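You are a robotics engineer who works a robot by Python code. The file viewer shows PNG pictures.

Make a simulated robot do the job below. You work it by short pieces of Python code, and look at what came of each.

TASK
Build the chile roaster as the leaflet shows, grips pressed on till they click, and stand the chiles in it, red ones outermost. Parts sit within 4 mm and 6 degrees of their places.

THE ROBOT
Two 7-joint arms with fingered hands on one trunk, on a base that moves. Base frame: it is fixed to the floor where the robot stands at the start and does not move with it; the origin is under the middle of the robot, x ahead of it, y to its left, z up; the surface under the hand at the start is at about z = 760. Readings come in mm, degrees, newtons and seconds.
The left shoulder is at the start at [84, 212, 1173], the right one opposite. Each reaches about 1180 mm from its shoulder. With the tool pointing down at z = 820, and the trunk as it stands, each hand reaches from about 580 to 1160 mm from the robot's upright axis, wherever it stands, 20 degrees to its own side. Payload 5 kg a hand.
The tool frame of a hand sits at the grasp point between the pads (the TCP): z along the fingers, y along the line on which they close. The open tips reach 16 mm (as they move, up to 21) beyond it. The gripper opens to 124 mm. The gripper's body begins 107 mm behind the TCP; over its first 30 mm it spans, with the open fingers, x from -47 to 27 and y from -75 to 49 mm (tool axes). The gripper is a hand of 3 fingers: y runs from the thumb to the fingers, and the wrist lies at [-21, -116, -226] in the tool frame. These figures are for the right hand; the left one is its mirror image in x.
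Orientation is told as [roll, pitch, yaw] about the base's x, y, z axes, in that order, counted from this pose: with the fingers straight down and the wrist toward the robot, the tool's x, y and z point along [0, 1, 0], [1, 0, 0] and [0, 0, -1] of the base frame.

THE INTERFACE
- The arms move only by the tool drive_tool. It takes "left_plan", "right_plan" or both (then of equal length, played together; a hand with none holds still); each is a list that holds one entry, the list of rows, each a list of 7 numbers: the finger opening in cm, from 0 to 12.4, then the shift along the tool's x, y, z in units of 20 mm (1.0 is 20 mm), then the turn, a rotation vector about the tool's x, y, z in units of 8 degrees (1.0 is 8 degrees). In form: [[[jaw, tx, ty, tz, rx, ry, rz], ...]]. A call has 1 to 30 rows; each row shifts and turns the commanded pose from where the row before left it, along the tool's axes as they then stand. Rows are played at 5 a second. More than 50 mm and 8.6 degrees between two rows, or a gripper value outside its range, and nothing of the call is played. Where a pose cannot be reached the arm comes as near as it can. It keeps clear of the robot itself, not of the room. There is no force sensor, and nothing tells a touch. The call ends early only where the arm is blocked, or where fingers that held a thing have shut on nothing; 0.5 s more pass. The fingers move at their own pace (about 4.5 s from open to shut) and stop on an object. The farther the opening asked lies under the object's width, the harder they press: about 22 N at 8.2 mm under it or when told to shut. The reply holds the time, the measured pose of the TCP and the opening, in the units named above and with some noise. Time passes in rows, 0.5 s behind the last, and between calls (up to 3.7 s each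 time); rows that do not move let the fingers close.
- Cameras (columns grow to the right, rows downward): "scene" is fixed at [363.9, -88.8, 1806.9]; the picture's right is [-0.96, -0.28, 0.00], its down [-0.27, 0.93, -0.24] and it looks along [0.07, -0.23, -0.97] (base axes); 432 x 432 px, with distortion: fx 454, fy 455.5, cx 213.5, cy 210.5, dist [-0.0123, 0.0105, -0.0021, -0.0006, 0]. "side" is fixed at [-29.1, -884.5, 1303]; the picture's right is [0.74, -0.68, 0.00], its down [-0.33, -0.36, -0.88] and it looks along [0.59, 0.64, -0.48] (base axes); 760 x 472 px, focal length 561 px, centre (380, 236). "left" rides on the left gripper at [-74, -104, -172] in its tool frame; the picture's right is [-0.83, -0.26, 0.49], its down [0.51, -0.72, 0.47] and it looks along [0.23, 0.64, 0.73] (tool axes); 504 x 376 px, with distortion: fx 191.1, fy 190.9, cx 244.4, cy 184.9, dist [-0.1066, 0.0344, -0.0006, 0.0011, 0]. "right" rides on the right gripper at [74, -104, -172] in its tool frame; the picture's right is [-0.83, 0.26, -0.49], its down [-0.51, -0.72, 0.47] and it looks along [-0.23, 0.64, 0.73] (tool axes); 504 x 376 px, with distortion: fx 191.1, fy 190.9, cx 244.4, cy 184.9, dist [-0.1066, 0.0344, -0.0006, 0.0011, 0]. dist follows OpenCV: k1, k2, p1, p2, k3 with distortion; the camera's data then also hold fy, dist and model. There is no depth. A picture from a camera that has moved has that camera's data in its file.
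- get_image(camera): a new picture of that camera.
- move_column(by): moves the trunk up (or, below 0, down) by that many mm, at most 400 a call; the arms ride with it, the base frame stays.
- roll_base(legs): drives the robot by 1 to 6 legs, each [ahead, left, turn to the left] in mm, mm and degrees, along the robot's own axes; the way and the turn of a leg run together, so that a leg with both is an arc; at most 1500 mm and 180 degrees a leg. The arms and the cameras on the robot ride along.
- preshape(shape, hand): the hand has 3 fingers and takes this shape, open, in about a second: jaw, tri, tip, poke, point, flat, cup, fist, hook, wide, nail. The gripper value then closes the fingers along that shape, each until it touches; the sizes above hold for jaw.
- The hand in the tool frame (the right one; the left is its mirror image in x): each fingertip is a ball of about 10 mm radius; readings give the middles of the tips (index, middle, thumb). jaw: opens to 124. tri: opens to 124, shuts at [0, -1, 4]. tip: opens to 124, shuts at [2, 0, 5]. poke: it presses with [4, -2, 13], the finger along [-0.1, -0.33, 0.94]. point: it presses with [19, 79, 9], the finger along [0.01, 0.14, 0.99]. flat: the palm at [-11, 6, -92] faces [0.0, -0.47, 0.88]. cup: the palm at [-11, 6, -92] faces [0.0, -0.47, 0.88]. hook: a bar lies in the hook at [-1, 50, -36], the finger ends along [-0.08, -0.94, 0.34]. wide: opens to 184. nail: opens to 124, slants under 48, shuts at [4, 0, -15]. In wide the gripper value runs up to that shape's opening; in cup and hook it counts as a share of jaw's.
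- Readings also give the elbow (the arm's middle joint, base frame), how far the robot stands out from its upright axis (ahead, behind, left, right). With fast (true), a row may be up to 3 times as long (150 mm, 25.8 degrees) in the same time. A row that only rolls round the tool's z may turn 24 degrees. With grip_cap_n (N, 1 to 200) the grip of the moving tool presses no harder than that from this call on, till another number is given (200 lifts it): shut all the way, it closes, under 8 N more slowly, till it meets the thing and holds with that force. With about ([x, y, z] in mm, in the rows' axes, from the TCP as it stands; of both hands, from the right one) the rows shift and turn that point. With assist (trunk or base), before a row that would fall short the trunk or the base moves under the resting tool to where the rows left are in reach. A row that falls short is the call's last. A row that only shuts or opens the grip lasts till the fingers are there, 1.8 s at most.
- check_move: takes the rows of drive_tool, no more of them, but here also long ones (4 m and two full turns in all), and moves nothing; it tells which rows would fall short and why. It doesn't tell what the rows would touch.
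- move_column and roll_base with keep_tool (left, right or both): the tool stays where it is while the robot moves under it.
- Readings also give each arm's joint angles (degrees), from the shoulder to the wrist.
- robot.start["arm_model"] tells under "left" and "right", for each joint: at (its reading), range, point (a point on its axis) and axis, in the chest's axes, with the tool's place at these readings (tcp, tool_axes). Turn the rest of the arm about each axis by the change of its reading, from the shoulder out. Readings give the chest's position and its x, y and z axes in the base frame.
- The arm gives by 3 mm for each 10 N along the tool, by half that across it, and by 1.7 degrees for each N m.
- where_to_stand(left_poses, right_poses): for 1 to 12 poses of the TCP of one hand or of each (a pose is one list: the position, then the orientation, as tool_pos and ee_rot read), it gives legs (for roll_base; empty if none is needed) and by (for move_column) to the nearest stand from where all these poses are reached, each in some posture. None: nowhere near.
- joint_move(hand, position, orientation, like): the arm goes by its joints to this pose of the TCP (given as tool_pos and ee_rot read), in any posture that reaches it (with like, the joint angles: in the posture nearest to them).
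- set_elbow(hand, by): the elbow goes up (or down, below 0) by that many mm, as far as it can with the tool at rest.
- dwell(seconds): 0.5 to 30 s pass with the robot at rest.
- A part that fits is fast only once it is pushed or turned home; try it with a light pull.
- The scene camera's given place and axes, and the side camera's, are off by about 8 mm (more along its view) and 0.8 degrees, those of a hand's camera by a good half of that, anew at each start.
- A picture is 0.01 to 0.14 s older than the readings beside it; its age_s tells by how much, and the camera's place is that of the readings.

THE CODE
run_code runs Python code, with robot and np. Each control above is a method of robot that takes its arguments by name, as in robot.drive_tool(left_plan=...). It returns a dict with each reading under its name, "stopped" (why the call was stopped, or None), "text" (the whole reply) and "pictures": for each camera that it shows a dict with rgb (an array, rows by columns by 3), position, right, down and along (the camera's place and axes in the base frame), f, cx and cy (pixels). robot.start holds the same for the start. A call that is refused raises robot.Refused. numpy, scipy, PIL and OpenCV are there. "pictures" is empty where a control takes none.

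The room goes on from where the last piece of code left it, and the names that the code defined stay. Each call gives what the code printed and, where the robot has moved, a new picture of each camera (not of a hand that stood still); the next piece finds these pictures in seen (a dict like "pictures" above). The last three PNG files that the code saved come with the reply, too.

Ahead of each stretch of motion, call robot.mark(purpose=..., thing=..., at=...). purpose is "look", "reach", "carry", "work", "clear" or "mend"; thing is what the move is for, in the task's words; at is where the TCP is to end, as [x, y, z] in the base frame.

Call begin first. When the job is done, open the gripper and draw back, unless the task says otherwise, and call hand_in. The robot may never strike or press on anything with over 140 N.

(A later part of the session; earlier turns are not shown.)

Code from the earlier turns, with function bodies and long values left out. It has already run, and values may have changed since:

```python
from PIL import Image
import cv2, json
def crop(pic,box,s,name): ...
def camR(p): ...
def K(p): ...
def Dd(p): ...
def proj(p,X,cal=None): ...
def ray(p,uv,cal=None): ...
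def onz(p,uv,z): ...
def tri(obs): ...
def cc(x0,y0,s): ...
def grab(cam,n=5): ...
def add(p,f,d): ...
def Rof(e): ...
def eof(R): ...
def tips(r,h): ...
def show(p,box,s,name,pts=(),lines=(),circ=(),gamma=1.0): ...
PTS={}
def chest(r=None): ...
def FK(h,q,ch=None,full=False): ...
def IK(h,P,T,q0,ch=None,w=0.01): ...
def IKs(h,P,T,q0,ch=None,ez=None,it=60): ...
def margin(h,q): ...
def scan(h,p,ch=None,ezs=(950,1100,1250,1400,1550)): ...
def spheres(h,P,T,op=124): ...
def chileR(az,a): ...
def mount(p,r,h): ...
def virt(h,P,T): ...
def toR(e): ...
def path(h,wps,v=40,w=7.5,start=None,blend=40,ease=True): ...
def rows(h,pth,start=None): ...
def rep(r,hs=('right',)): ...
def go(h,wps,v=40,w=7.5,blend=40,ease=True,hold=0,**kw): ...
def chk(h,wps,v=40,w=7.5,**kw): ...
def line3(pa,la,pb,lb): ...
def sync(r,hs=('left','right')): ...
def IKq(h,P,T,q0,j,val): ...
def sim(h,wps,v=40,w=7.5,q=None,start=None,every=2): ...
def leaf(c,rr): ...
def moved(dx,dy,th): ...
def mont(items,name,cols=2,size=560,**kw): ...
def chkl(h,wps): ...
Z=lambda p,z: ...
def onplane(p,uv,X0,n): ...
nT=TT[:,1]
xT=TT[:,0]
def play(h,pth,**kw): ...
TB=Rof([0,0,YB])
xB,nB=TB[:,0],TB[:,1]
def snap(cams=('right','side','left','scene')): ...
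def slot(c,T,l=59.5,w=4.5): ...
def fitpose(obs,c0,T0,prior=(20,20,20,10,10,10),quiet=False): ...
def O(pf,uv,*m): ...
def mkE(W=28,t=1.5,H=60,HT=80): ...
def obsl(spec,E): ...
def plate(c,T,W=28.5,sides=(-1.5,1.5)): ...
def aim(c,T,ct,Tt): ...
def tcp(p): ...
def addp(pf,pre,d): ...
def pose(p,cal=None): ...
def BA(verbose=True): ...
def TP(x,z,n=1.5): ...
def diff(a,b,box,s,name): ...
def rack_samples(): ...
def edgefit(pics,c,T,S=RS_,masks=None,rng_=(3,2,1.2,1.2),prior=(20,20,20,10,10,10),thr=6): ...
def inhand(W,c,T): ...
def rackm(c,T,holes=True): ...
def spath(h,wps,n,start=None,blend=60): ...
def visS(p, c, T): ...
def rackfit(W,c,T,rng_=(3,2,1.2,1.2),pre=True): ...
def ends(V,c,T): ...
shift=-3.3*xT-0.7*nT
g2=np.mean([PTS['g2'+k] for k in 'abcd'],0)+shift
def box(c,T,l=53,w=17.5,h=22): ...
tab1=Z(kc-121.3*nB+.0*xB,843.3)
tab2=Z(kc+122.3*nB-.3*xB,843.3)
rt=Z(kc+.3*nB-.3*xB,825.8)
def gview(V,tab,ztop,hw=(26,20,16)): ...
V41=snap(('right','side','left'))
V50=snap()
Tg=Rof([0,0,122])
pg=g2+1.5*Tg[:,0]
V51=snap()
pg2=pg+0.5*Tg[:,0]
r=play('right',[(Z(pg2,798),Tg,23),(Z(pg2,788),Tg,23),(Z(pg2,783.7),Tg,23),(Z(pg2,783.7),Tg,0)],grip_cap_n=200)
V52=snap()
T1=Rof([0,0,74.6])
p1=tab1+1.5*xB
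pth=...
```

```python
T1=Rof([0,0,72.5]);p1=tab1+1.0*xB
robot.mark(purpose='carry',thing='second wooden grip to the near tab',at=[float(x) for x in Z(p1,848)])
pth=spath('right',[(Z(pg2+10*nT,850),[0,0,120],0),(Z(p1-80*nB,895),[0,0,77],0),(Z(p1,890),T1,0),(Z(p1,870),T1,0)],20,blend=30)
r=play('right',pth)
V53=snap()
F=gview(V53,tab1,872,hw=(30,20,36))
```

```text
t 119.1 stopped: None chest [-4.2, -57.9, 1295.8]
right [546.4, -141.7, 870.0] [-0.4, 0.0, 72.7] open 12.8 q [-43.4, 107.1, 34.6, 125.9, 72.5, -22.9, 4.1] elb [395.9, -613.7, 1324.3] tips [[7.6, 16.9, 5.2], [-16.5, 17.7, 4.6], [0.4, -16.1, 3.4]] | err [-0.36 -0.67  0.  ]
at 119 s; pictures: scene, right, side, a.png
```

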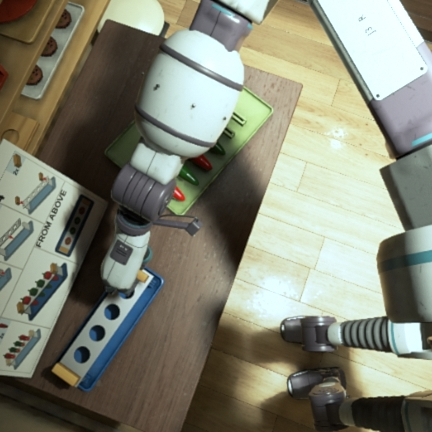

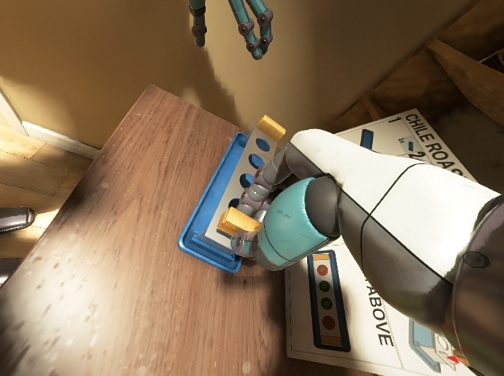

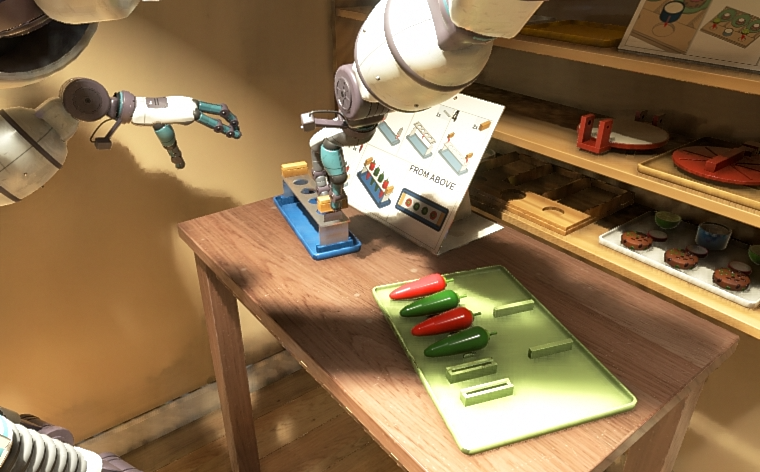

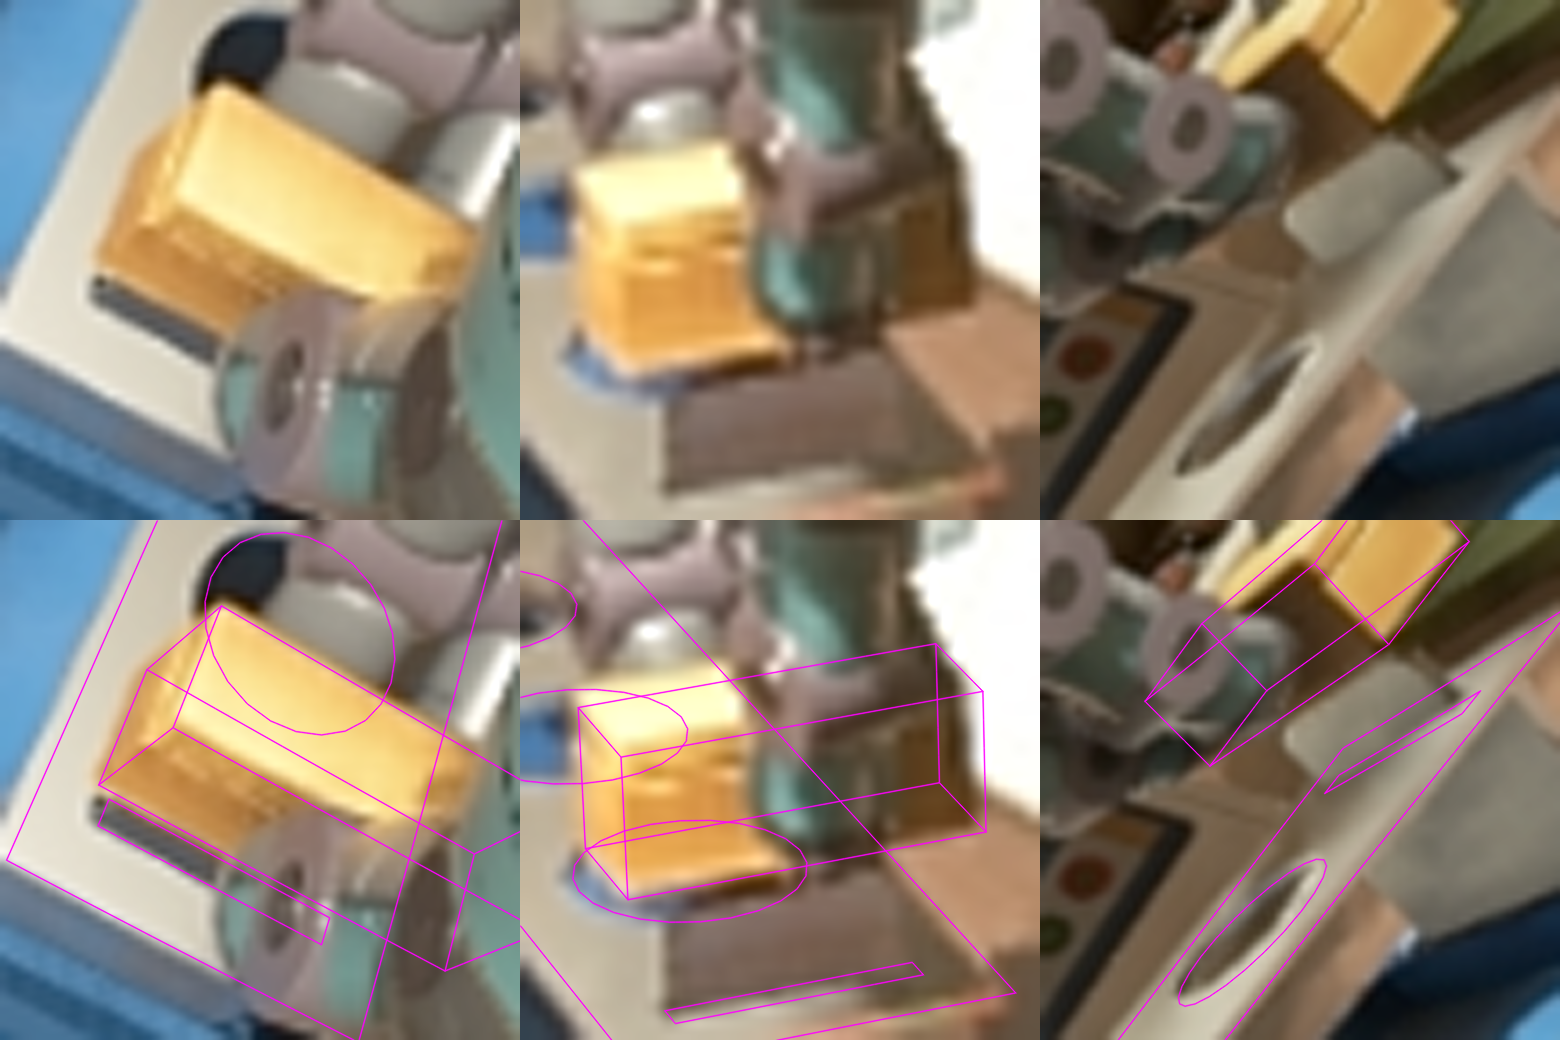

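```python
tabw=lambda t:box(t,TB,36,3,17.5)
L=box(Z(tab1,872),TB,54,18)+tabw(tab1)
it=[(V53['left'],Z(tab1,848),27,.8),(V53['side'],Z(tab1,848),22,.8),(V53['scene'],Z(tab1,848),20,.9)]
F=mont(it,'a.png',3,600);mont(it,'c.png',3,600,lines=L)
Image.fromarray(np.vstack([np.array(Image.open('a.png')),np.array(Image.open('c.png'))])).save('a.png');import os;os.remove('c.png')
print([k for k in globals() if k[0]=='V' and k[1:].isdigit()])
for k in ['V40','V41','V42','V43','V44','V45','V46','V47','V48','V49']:
    if k in globals(): print(k,globals()[k]['r']['right_tool_pos'],globals()[k]['r']['right_ee_rot'],globals()[k]['r']['right_opening'],globals()[k]['cmd'][0])
```

```text
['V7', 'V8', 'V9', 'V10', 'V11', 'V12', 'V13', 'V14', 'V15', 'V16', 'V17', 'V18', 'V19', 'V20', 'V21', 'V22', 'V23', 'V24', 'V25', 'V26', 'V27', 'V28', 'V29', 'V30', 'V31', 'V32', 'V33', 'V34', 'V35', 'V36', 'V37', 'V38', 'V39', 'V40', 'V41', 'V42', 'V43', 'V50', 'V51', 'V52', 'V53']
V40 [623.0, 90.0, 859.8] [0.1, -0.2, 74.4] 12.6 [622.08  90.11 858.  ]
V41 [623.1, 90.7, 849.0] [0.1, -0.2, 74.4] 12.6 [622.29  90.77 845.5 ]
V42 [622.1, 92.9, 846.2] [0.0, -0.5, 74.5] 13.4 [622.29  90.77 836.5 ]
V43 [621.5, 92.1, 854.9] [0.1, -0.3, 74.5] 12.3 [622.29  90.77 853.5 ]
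at 119 s; pictures: a.png
```

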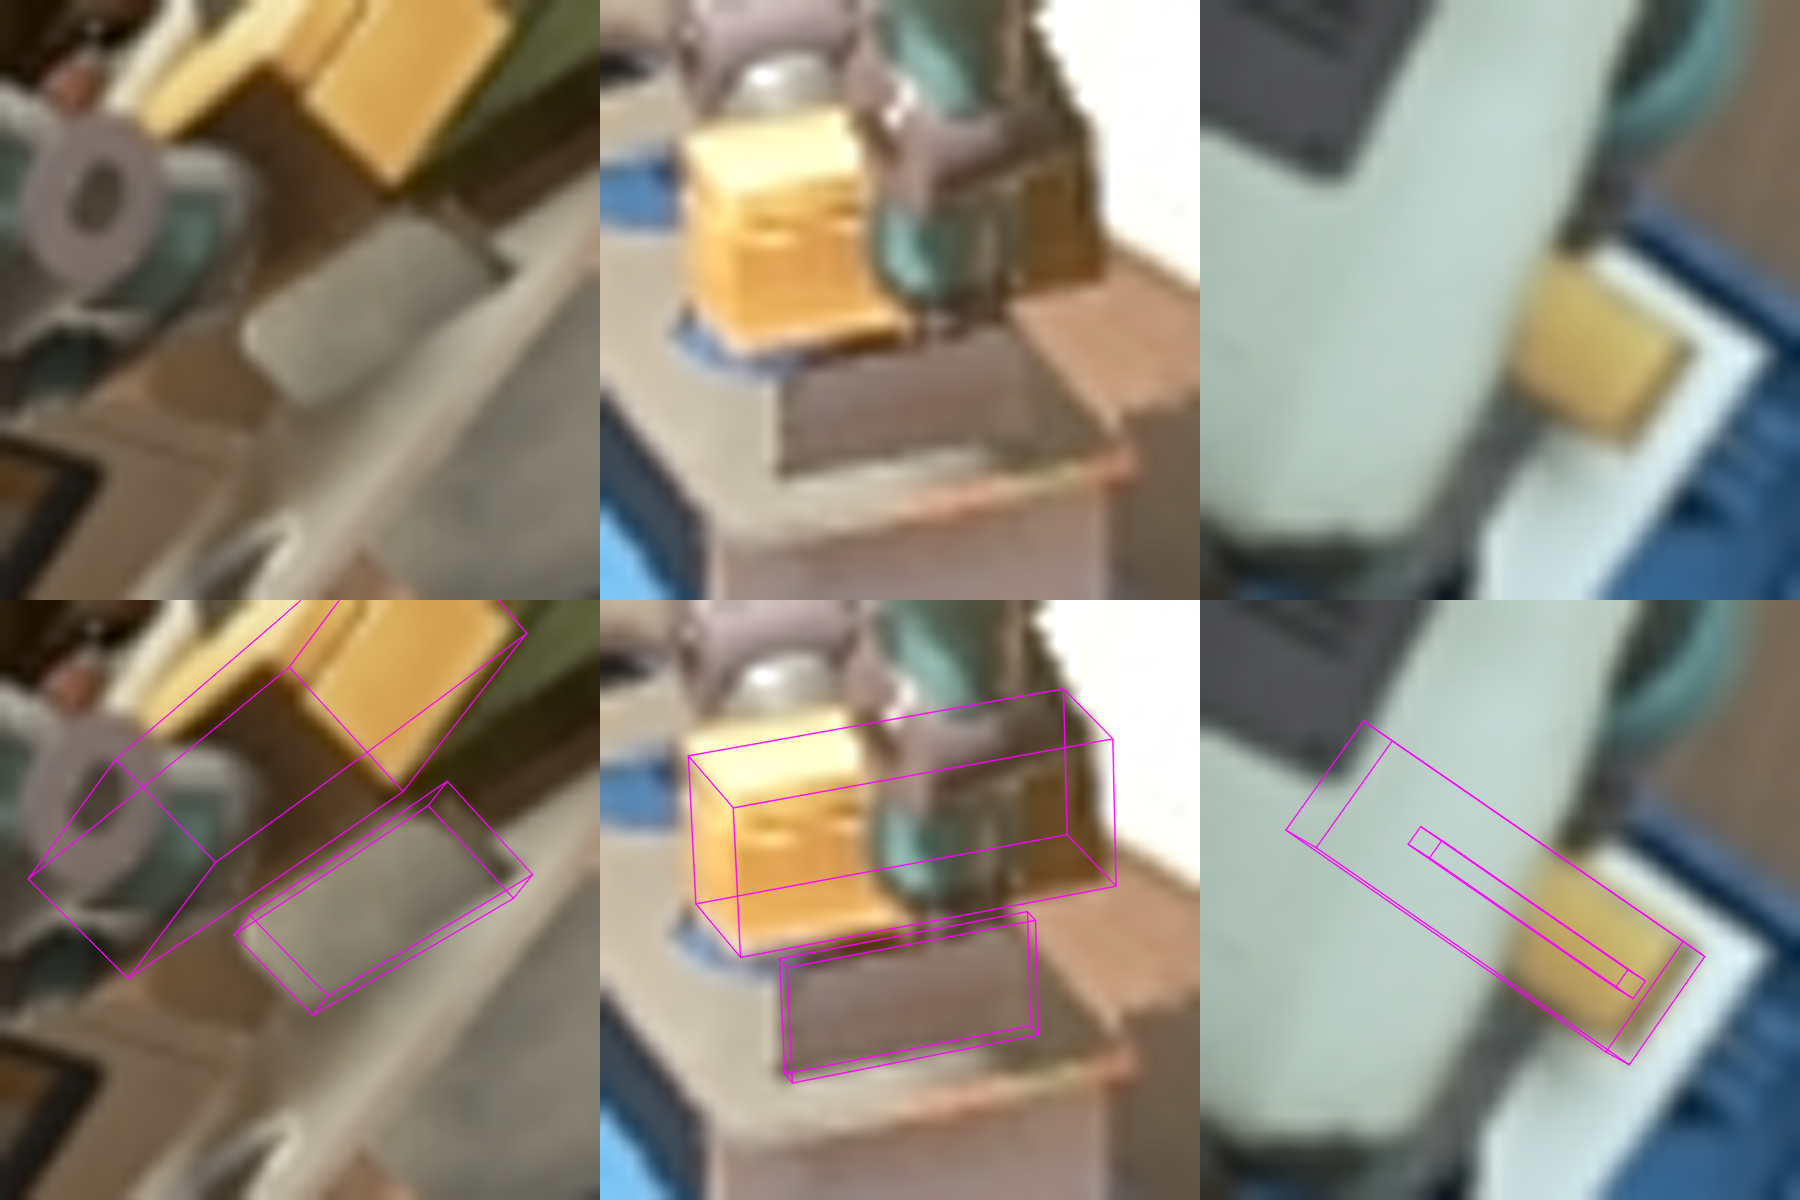

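```python
ims=[]
for V,tb,zt in [(V41,tab2,850.6),(V53,tab1,872)]:
    a=show(V['right'],(210,195,275,250),12,None,gamma=1.2)
    b=show(V['right'],(210,195,275,250),12,None,gamma=1.2,lines=box(Z(tb,zt),TB,54,18)+tabw(tb)+rackm(rt,TB))
    ims.append(np.vstack([a,b]))
Image.fromarray(np.hstack(ims)).save('a.png')
```

```text
at 119 s; pictures: a.png
```

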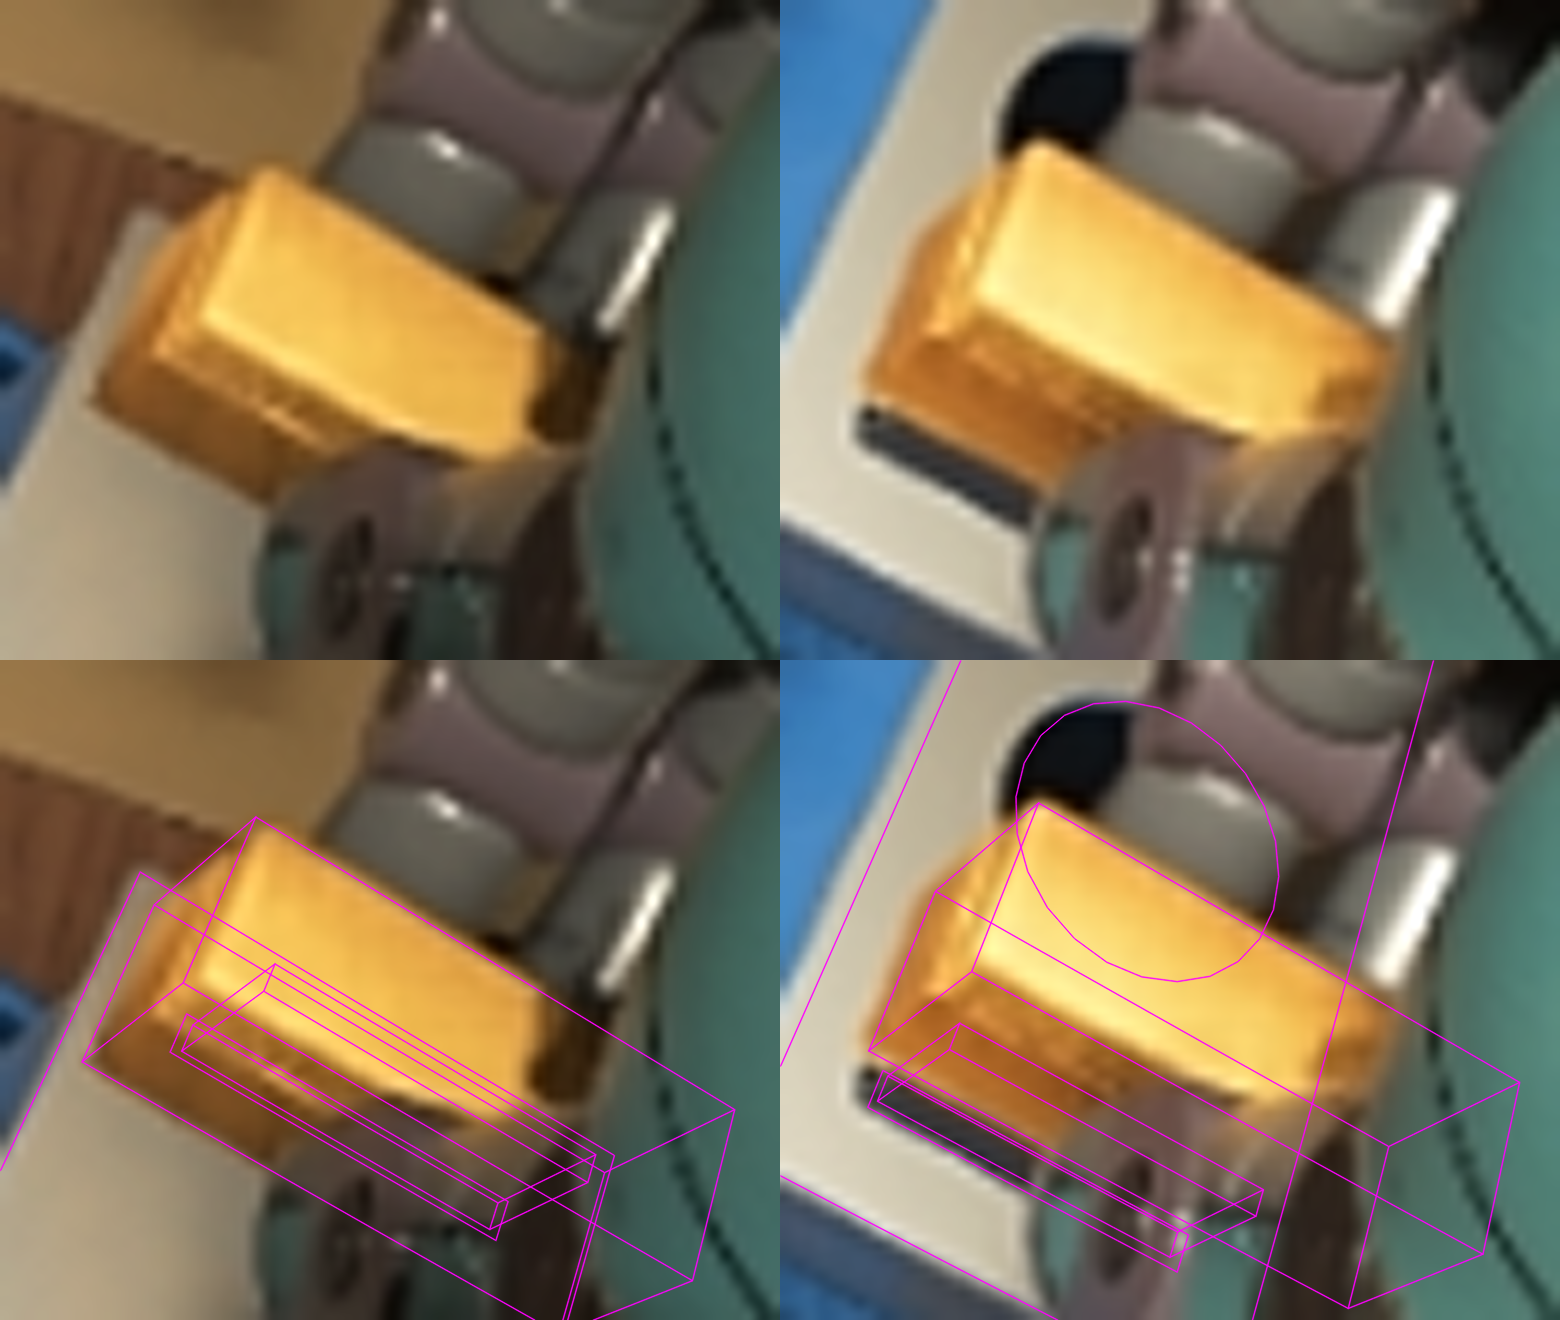

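```python
p1=tab1+1.7*xB-0.5*nB
r=play('right',[(Z(p1,866),T1,0),(Z(p1,862.5),T1,0),(Z(p1,859.5),T1,0),(Z(p1,857),T1,0)])
V54=snap()
F=gview(V54,tab1,859,hw=(30,20,30))
```

```text
t 120.1 stopped: None chest [-4.1, -57.6, 1295.8]
right [547.5, -141.5, 856.9] [-0.4, -0.1, 72.7] open 12.8 q [-45.2, 107.9, 34.7, 125.2, 70.2, -21.4, 5.7] elb [401.2, -609.6, 1320.0] tips [[7.6, 16.9, 5.2], [-16.5, 17.7, 4.6], [0.4, -16.1, 3.4]] | err [ 1.56 -0.21 -0.1 ]
at 120 s; pictures: scene, right, side, a.png
```

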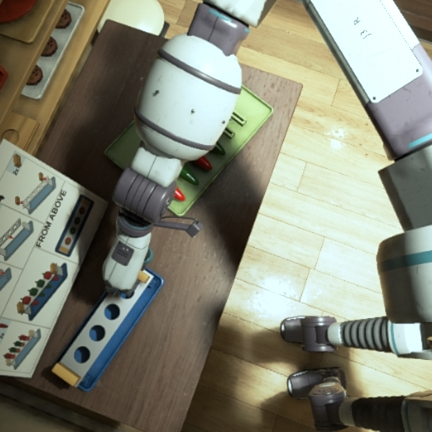

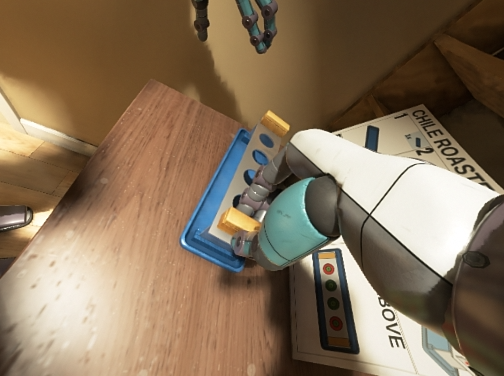

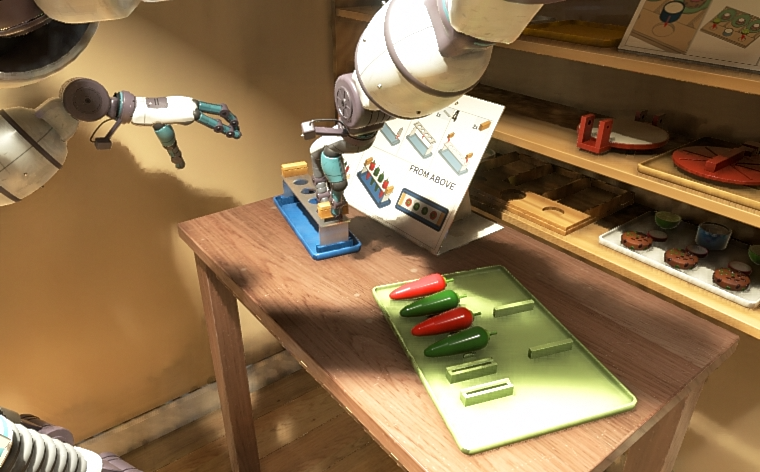

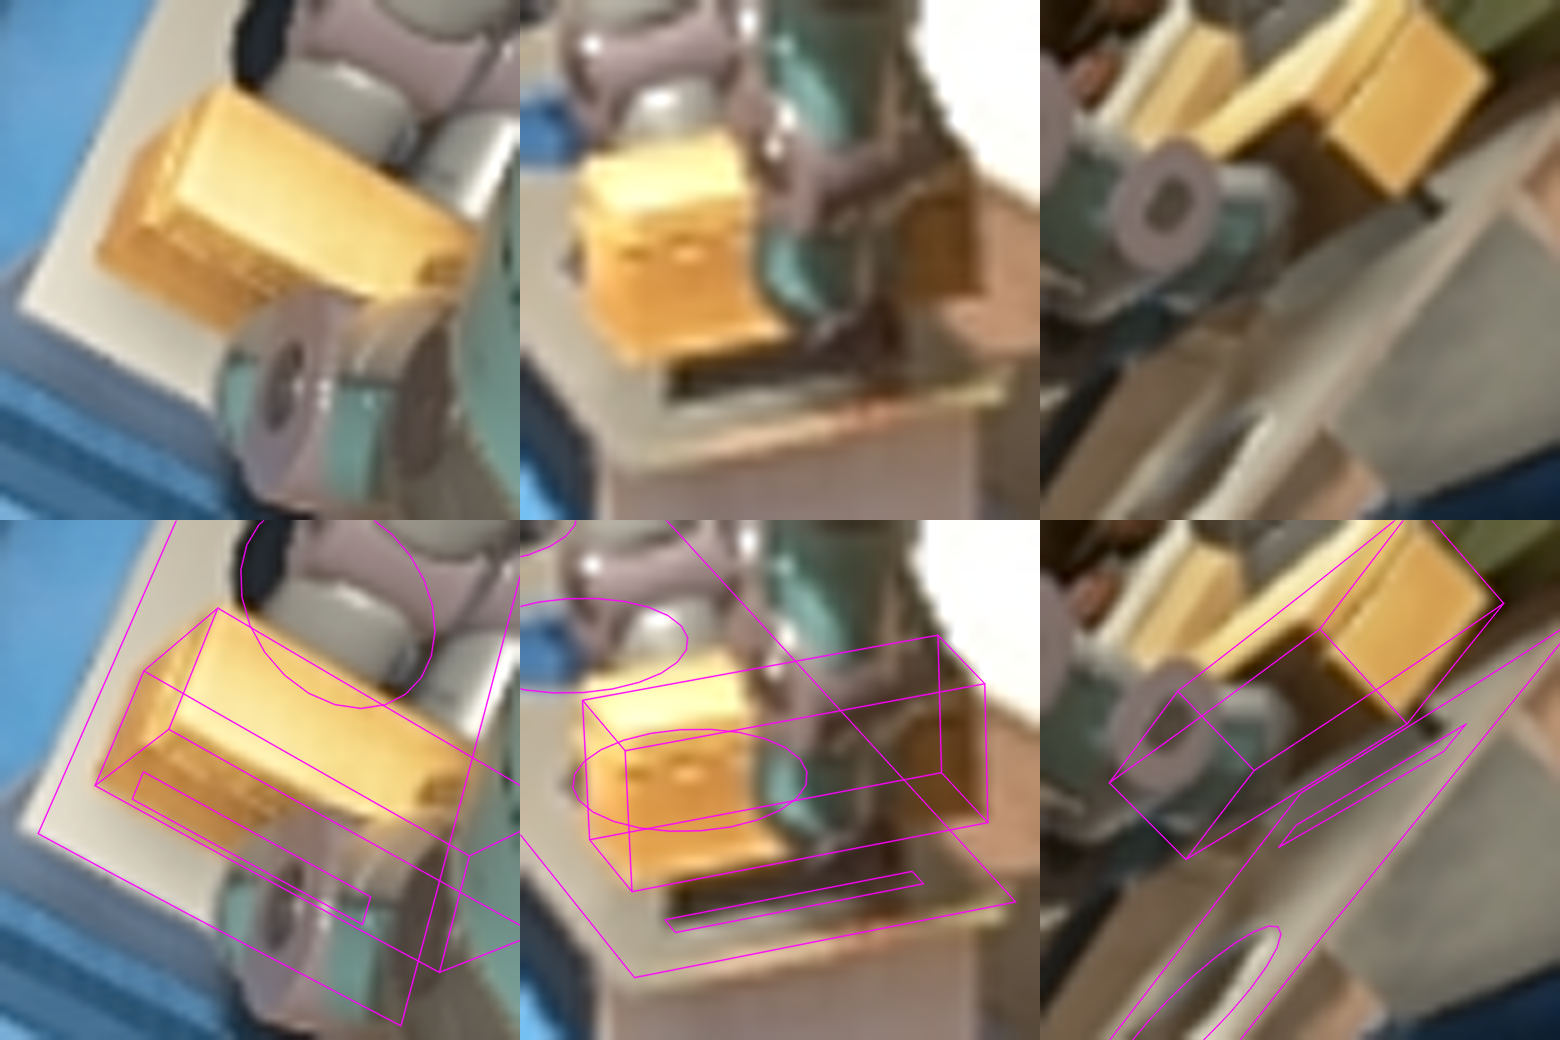

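```python
robot.mark(purpose='work',thing='press the second grip home on the near tab',at=[float(x) for x in Z(p1,846)])
r=play('right',[(Z(p1,z),T1,0) for z in (853,849,845.5,842,839,836,836)])
V55=snap()
F=gview(V55,tab1,848,hw=(30,20,30))
```

```text
t 121.8 stopped: None chest [-6.7, -57.0, 1295.3]
right [546.6, -138.9, 846.3] [-0.6, -0.5, 72.8] open 13.4 q [-47.5, 108.8, 35.3, 124.3, 66.9, -19.8, 8.4] elb [408.3, -605.4, 1317.3] tips [[8.0, 15.6, 4.8], [-15.9, 17.3, 3.8], [0.4, -16.1, 3.4]] | err [ 0.66  2.39 10.3 ]
at 122 s; pictures: scene, right, side, a.png
```

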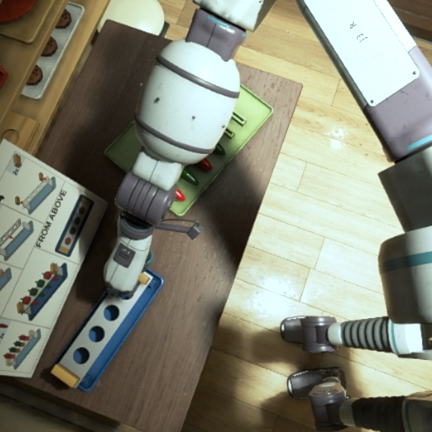

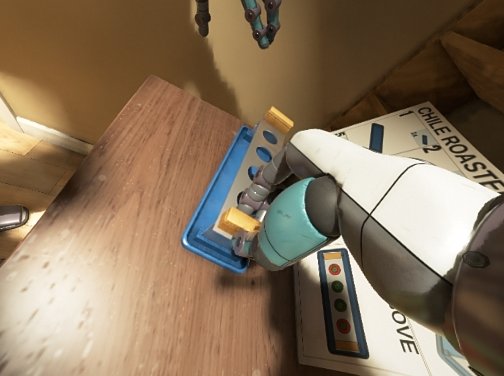

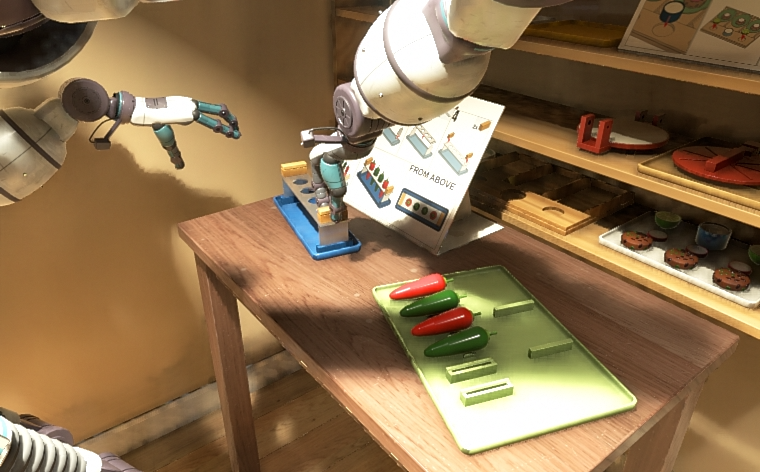

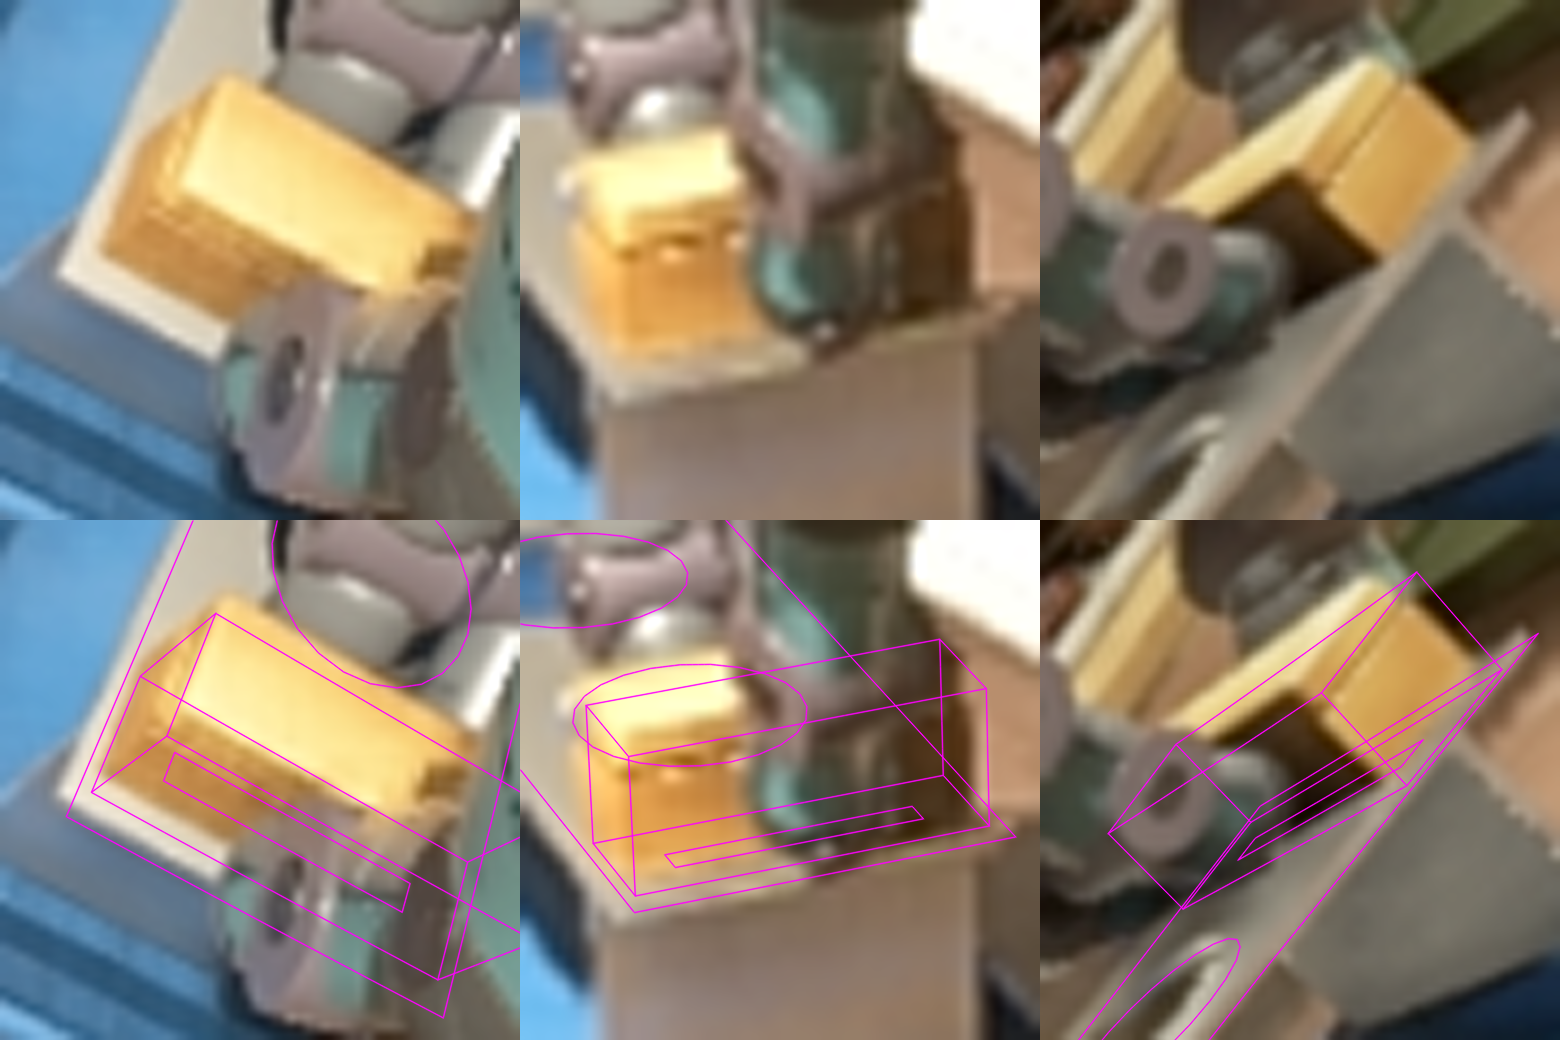

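```python
robot.mark(purpose='work',thing='light pull on the second grip',at=[float(x) for x in Z(p1,852.5)])
r=play('right',[(Z(p1,z),T1,0) for z in (842,847,850,852.5)])
V56=snap()
L=box(Z(tab1,848),TB,54,18)+rackm(rt,TB)
it=[(V[c],Z(tab1,z),hw,.8) for V in (V53,V56) for c,z,hw in (('left',815,50),('side',815,34))]
F=mont(it,'a.png',2,620,lines=rackm(rt,TB))
```

```text
t 123.0 stopped: None chest [-3.8, -58.4, 1294.2]
right [546.2, -142.5, 853.2] [-0.4, -0.4, 72.8] open 12.8 q [-45.6, 108.2, 34.2, 125.0, 68.8, -20.7, 6.8] elb [406.8, -607.6, 1322.2] tips [[8.0, 15.6, 4.8], [-15.9, 17.3, 3.8], [0.4, -16.1, 3.4]] | err [ 0.26 -1.21  0.7 ]
at 123 s; pictures: scene, right, side, a.png
```

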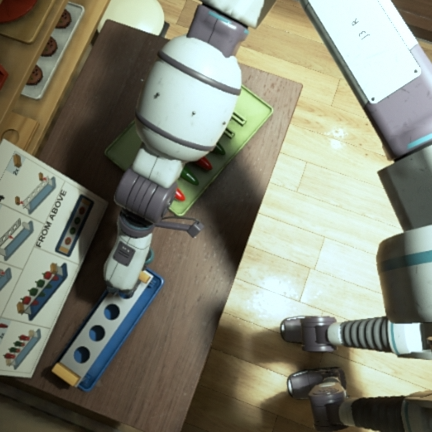

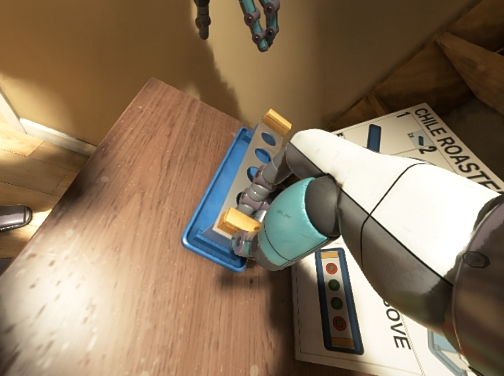

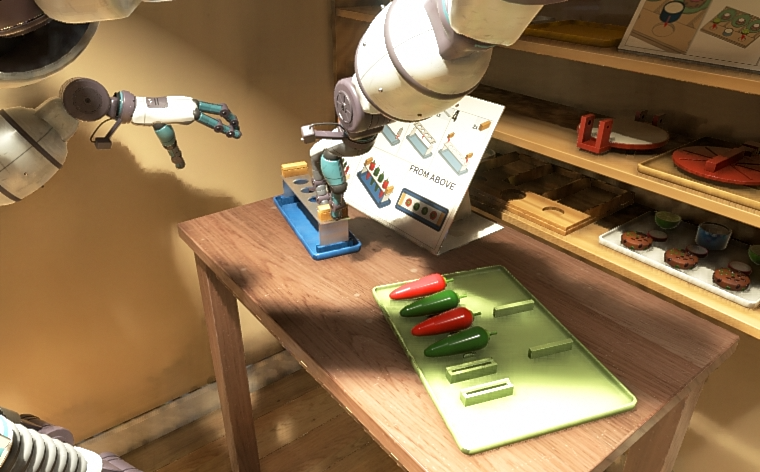

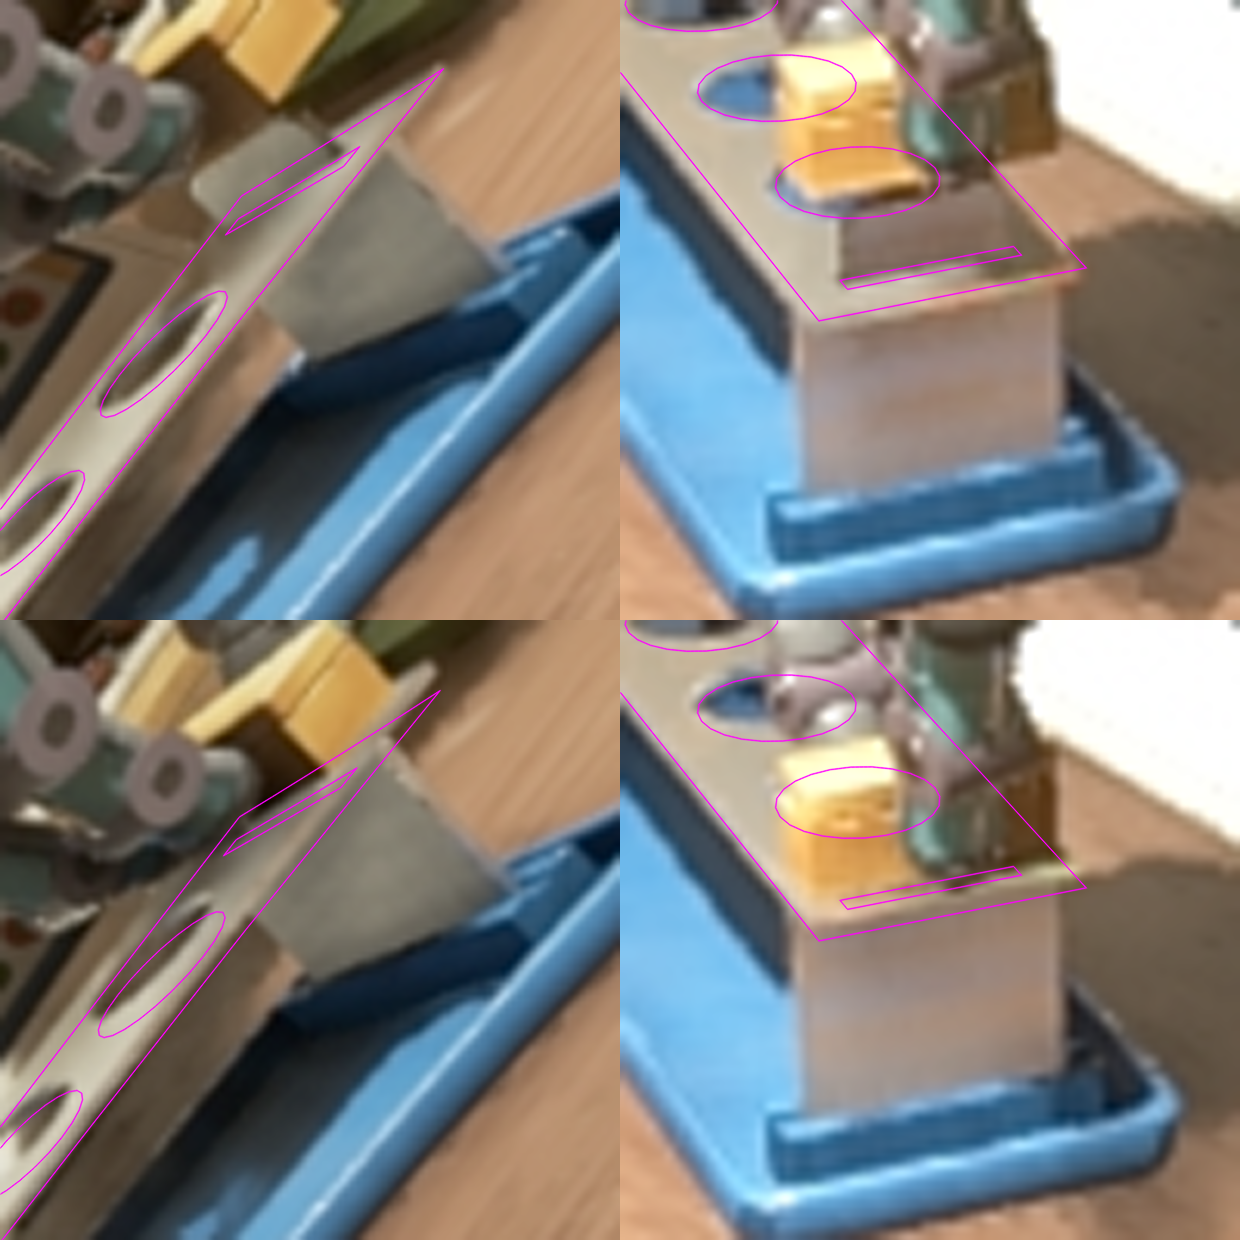

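```python
st=[np.array(PTS['st%d'%i])+shift for i in (1,2,3,4)]
print(st,xT,nT)
cm=np.mean(st,0)+55*xT
F=mont([(V56['side'],cm,62,.8),(V52['scene'],cm,48,.8)],'a.png',2,900)
for k in ['R0','R4','R5','V17','V33','V34','V35','V36']:
    v=globals().get(k)
    if v is not None:
        try: print(k,v['r']['right_tool_pos'],v['r']['right_ee_rot'])
        except Exception as e: print(k,list(v.keys()))
```

```text
[array([ 609.35, -385.06,  781.87]), array([ 588.98, -430.62,  782.01]), array([ 568.68, -475.9 ,  781.98]), array([ 547.76, -521.8 ,  781.87])] [-0.91  0.41  0.  ] [0.41 0.91 0.  ]
R0 ['position', 'right', 'down', 'along', 'f', 'cx', 'cy', 'fy', 'dist', 'model', 'age_s', 'rgb', 'cam', '_R', '_k', 'off']
R4 ['position', 'right', 'down', 'along', 'f', 'cx', 'cy', 'fy', 'dist', 'model', 'age_s', 'rgb', 'cam', '_R', '_k', 'off']
R5 ['position', 'right', 'down', 'along', 'f', 'cx', 'cy', 'fy', 'dist', 'model', 'age_s', 'rgb', 'cam', '_R', '_k', 'off']
V17 [607.5, -537.6, 802.2] [0.2, 0.0, -24.3]
V33 [584.3, -25.1, 829.4] [-0.6, -4.7, -18.2]
V34 [583.9, -23.7, 872.0] [-0.6, -4.7, -18.2]
V35 [407.9, -607.4, 808.0] [0.2, -0.2, 65.5]
V36 [408.2, -607.5, 785.0] [0.0, -0.4, 65.4]
at 123 s; pictures: a.png
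```

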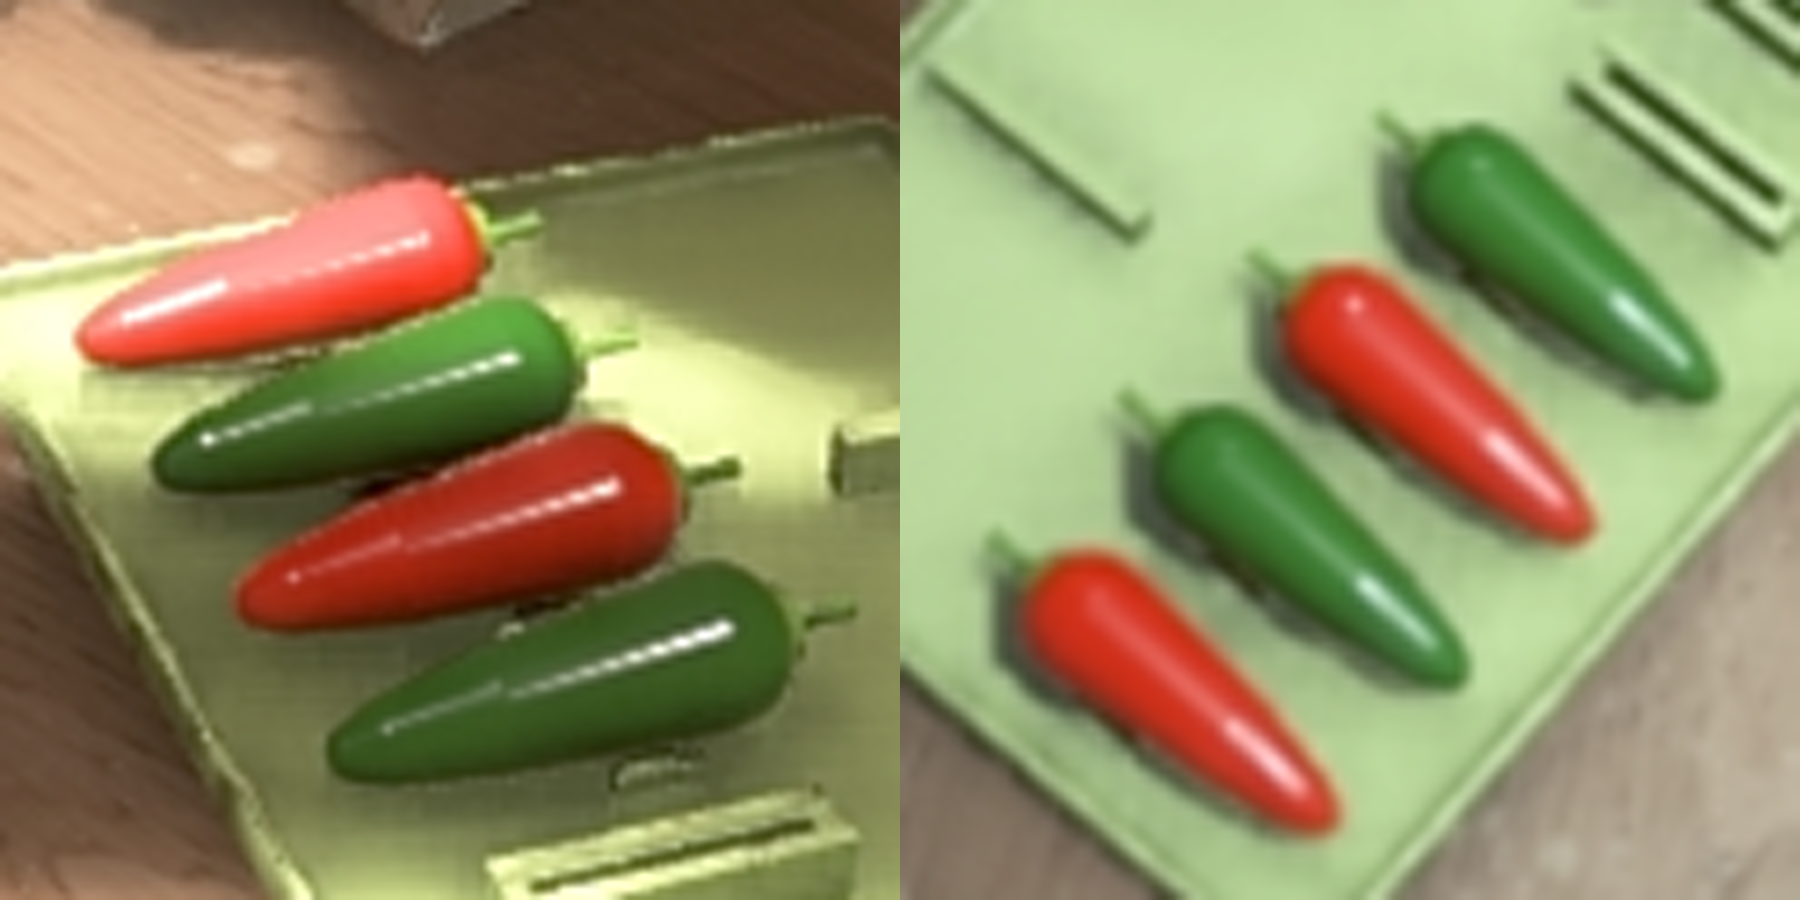

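```python
def rect(p,o,ax,s0=-5,s1=125,w=28,k=6):
    t,R=pose(p);d=o+60*ax-t;b=np.cross(ax,d);b/=np.linalg.norm(b)
    S,W=np.meshgrid(np.arange(s0,s1,1/k),np.arange(-w,w,1/k))
    X=o+S[...,None]*ax+W[...,None]*b
    uv=proj(p,X.reshape(-1,3)).reshape(*S.shape,2).astype(np.float32)
    return cv2.remap(p['rgb'],uv[...,0],uv[...,1],cv2.INTER_CUBIC),b
def grid(im,s0=-5,w=28,k=6):
    im=im.copy()
    for s in range(0,125,10): cv2.line(im,(int((s-s0)*k),0),(int((s-s0)*k),im.shape[0]),(0,0,255),1)
    for y in (-20,-10,0,10,20): cv2.line(im,(0,int((y+w)*k)),(im.shape[1],int((y+w)*k)),(0,0,255),1)
    return im
R_=[]
for s in st:
    a,b1=rect(V52['scene'],s,xT);b,b2=rect(V56['side'],s,xT);print(b1,b2)
    R_.append(np.hstack([grid(a),grid(b)]))
Image.fromarray(np.vstack(R_)).save('a.png')
```

```text
[-0.41 -0.9   0.16] [-0.24 -0.53 -0.81]
[-0.4  -0.89  0.21] [-0.25 -0.56 -0.79]
[-0.4  -0.88  0.25] [-0.26 -0.59 -0.77]
[-0.39 -0.87  0.3 ] [-0.28 -0.61 -0.74]
at 123 s; pictures: a.png
```

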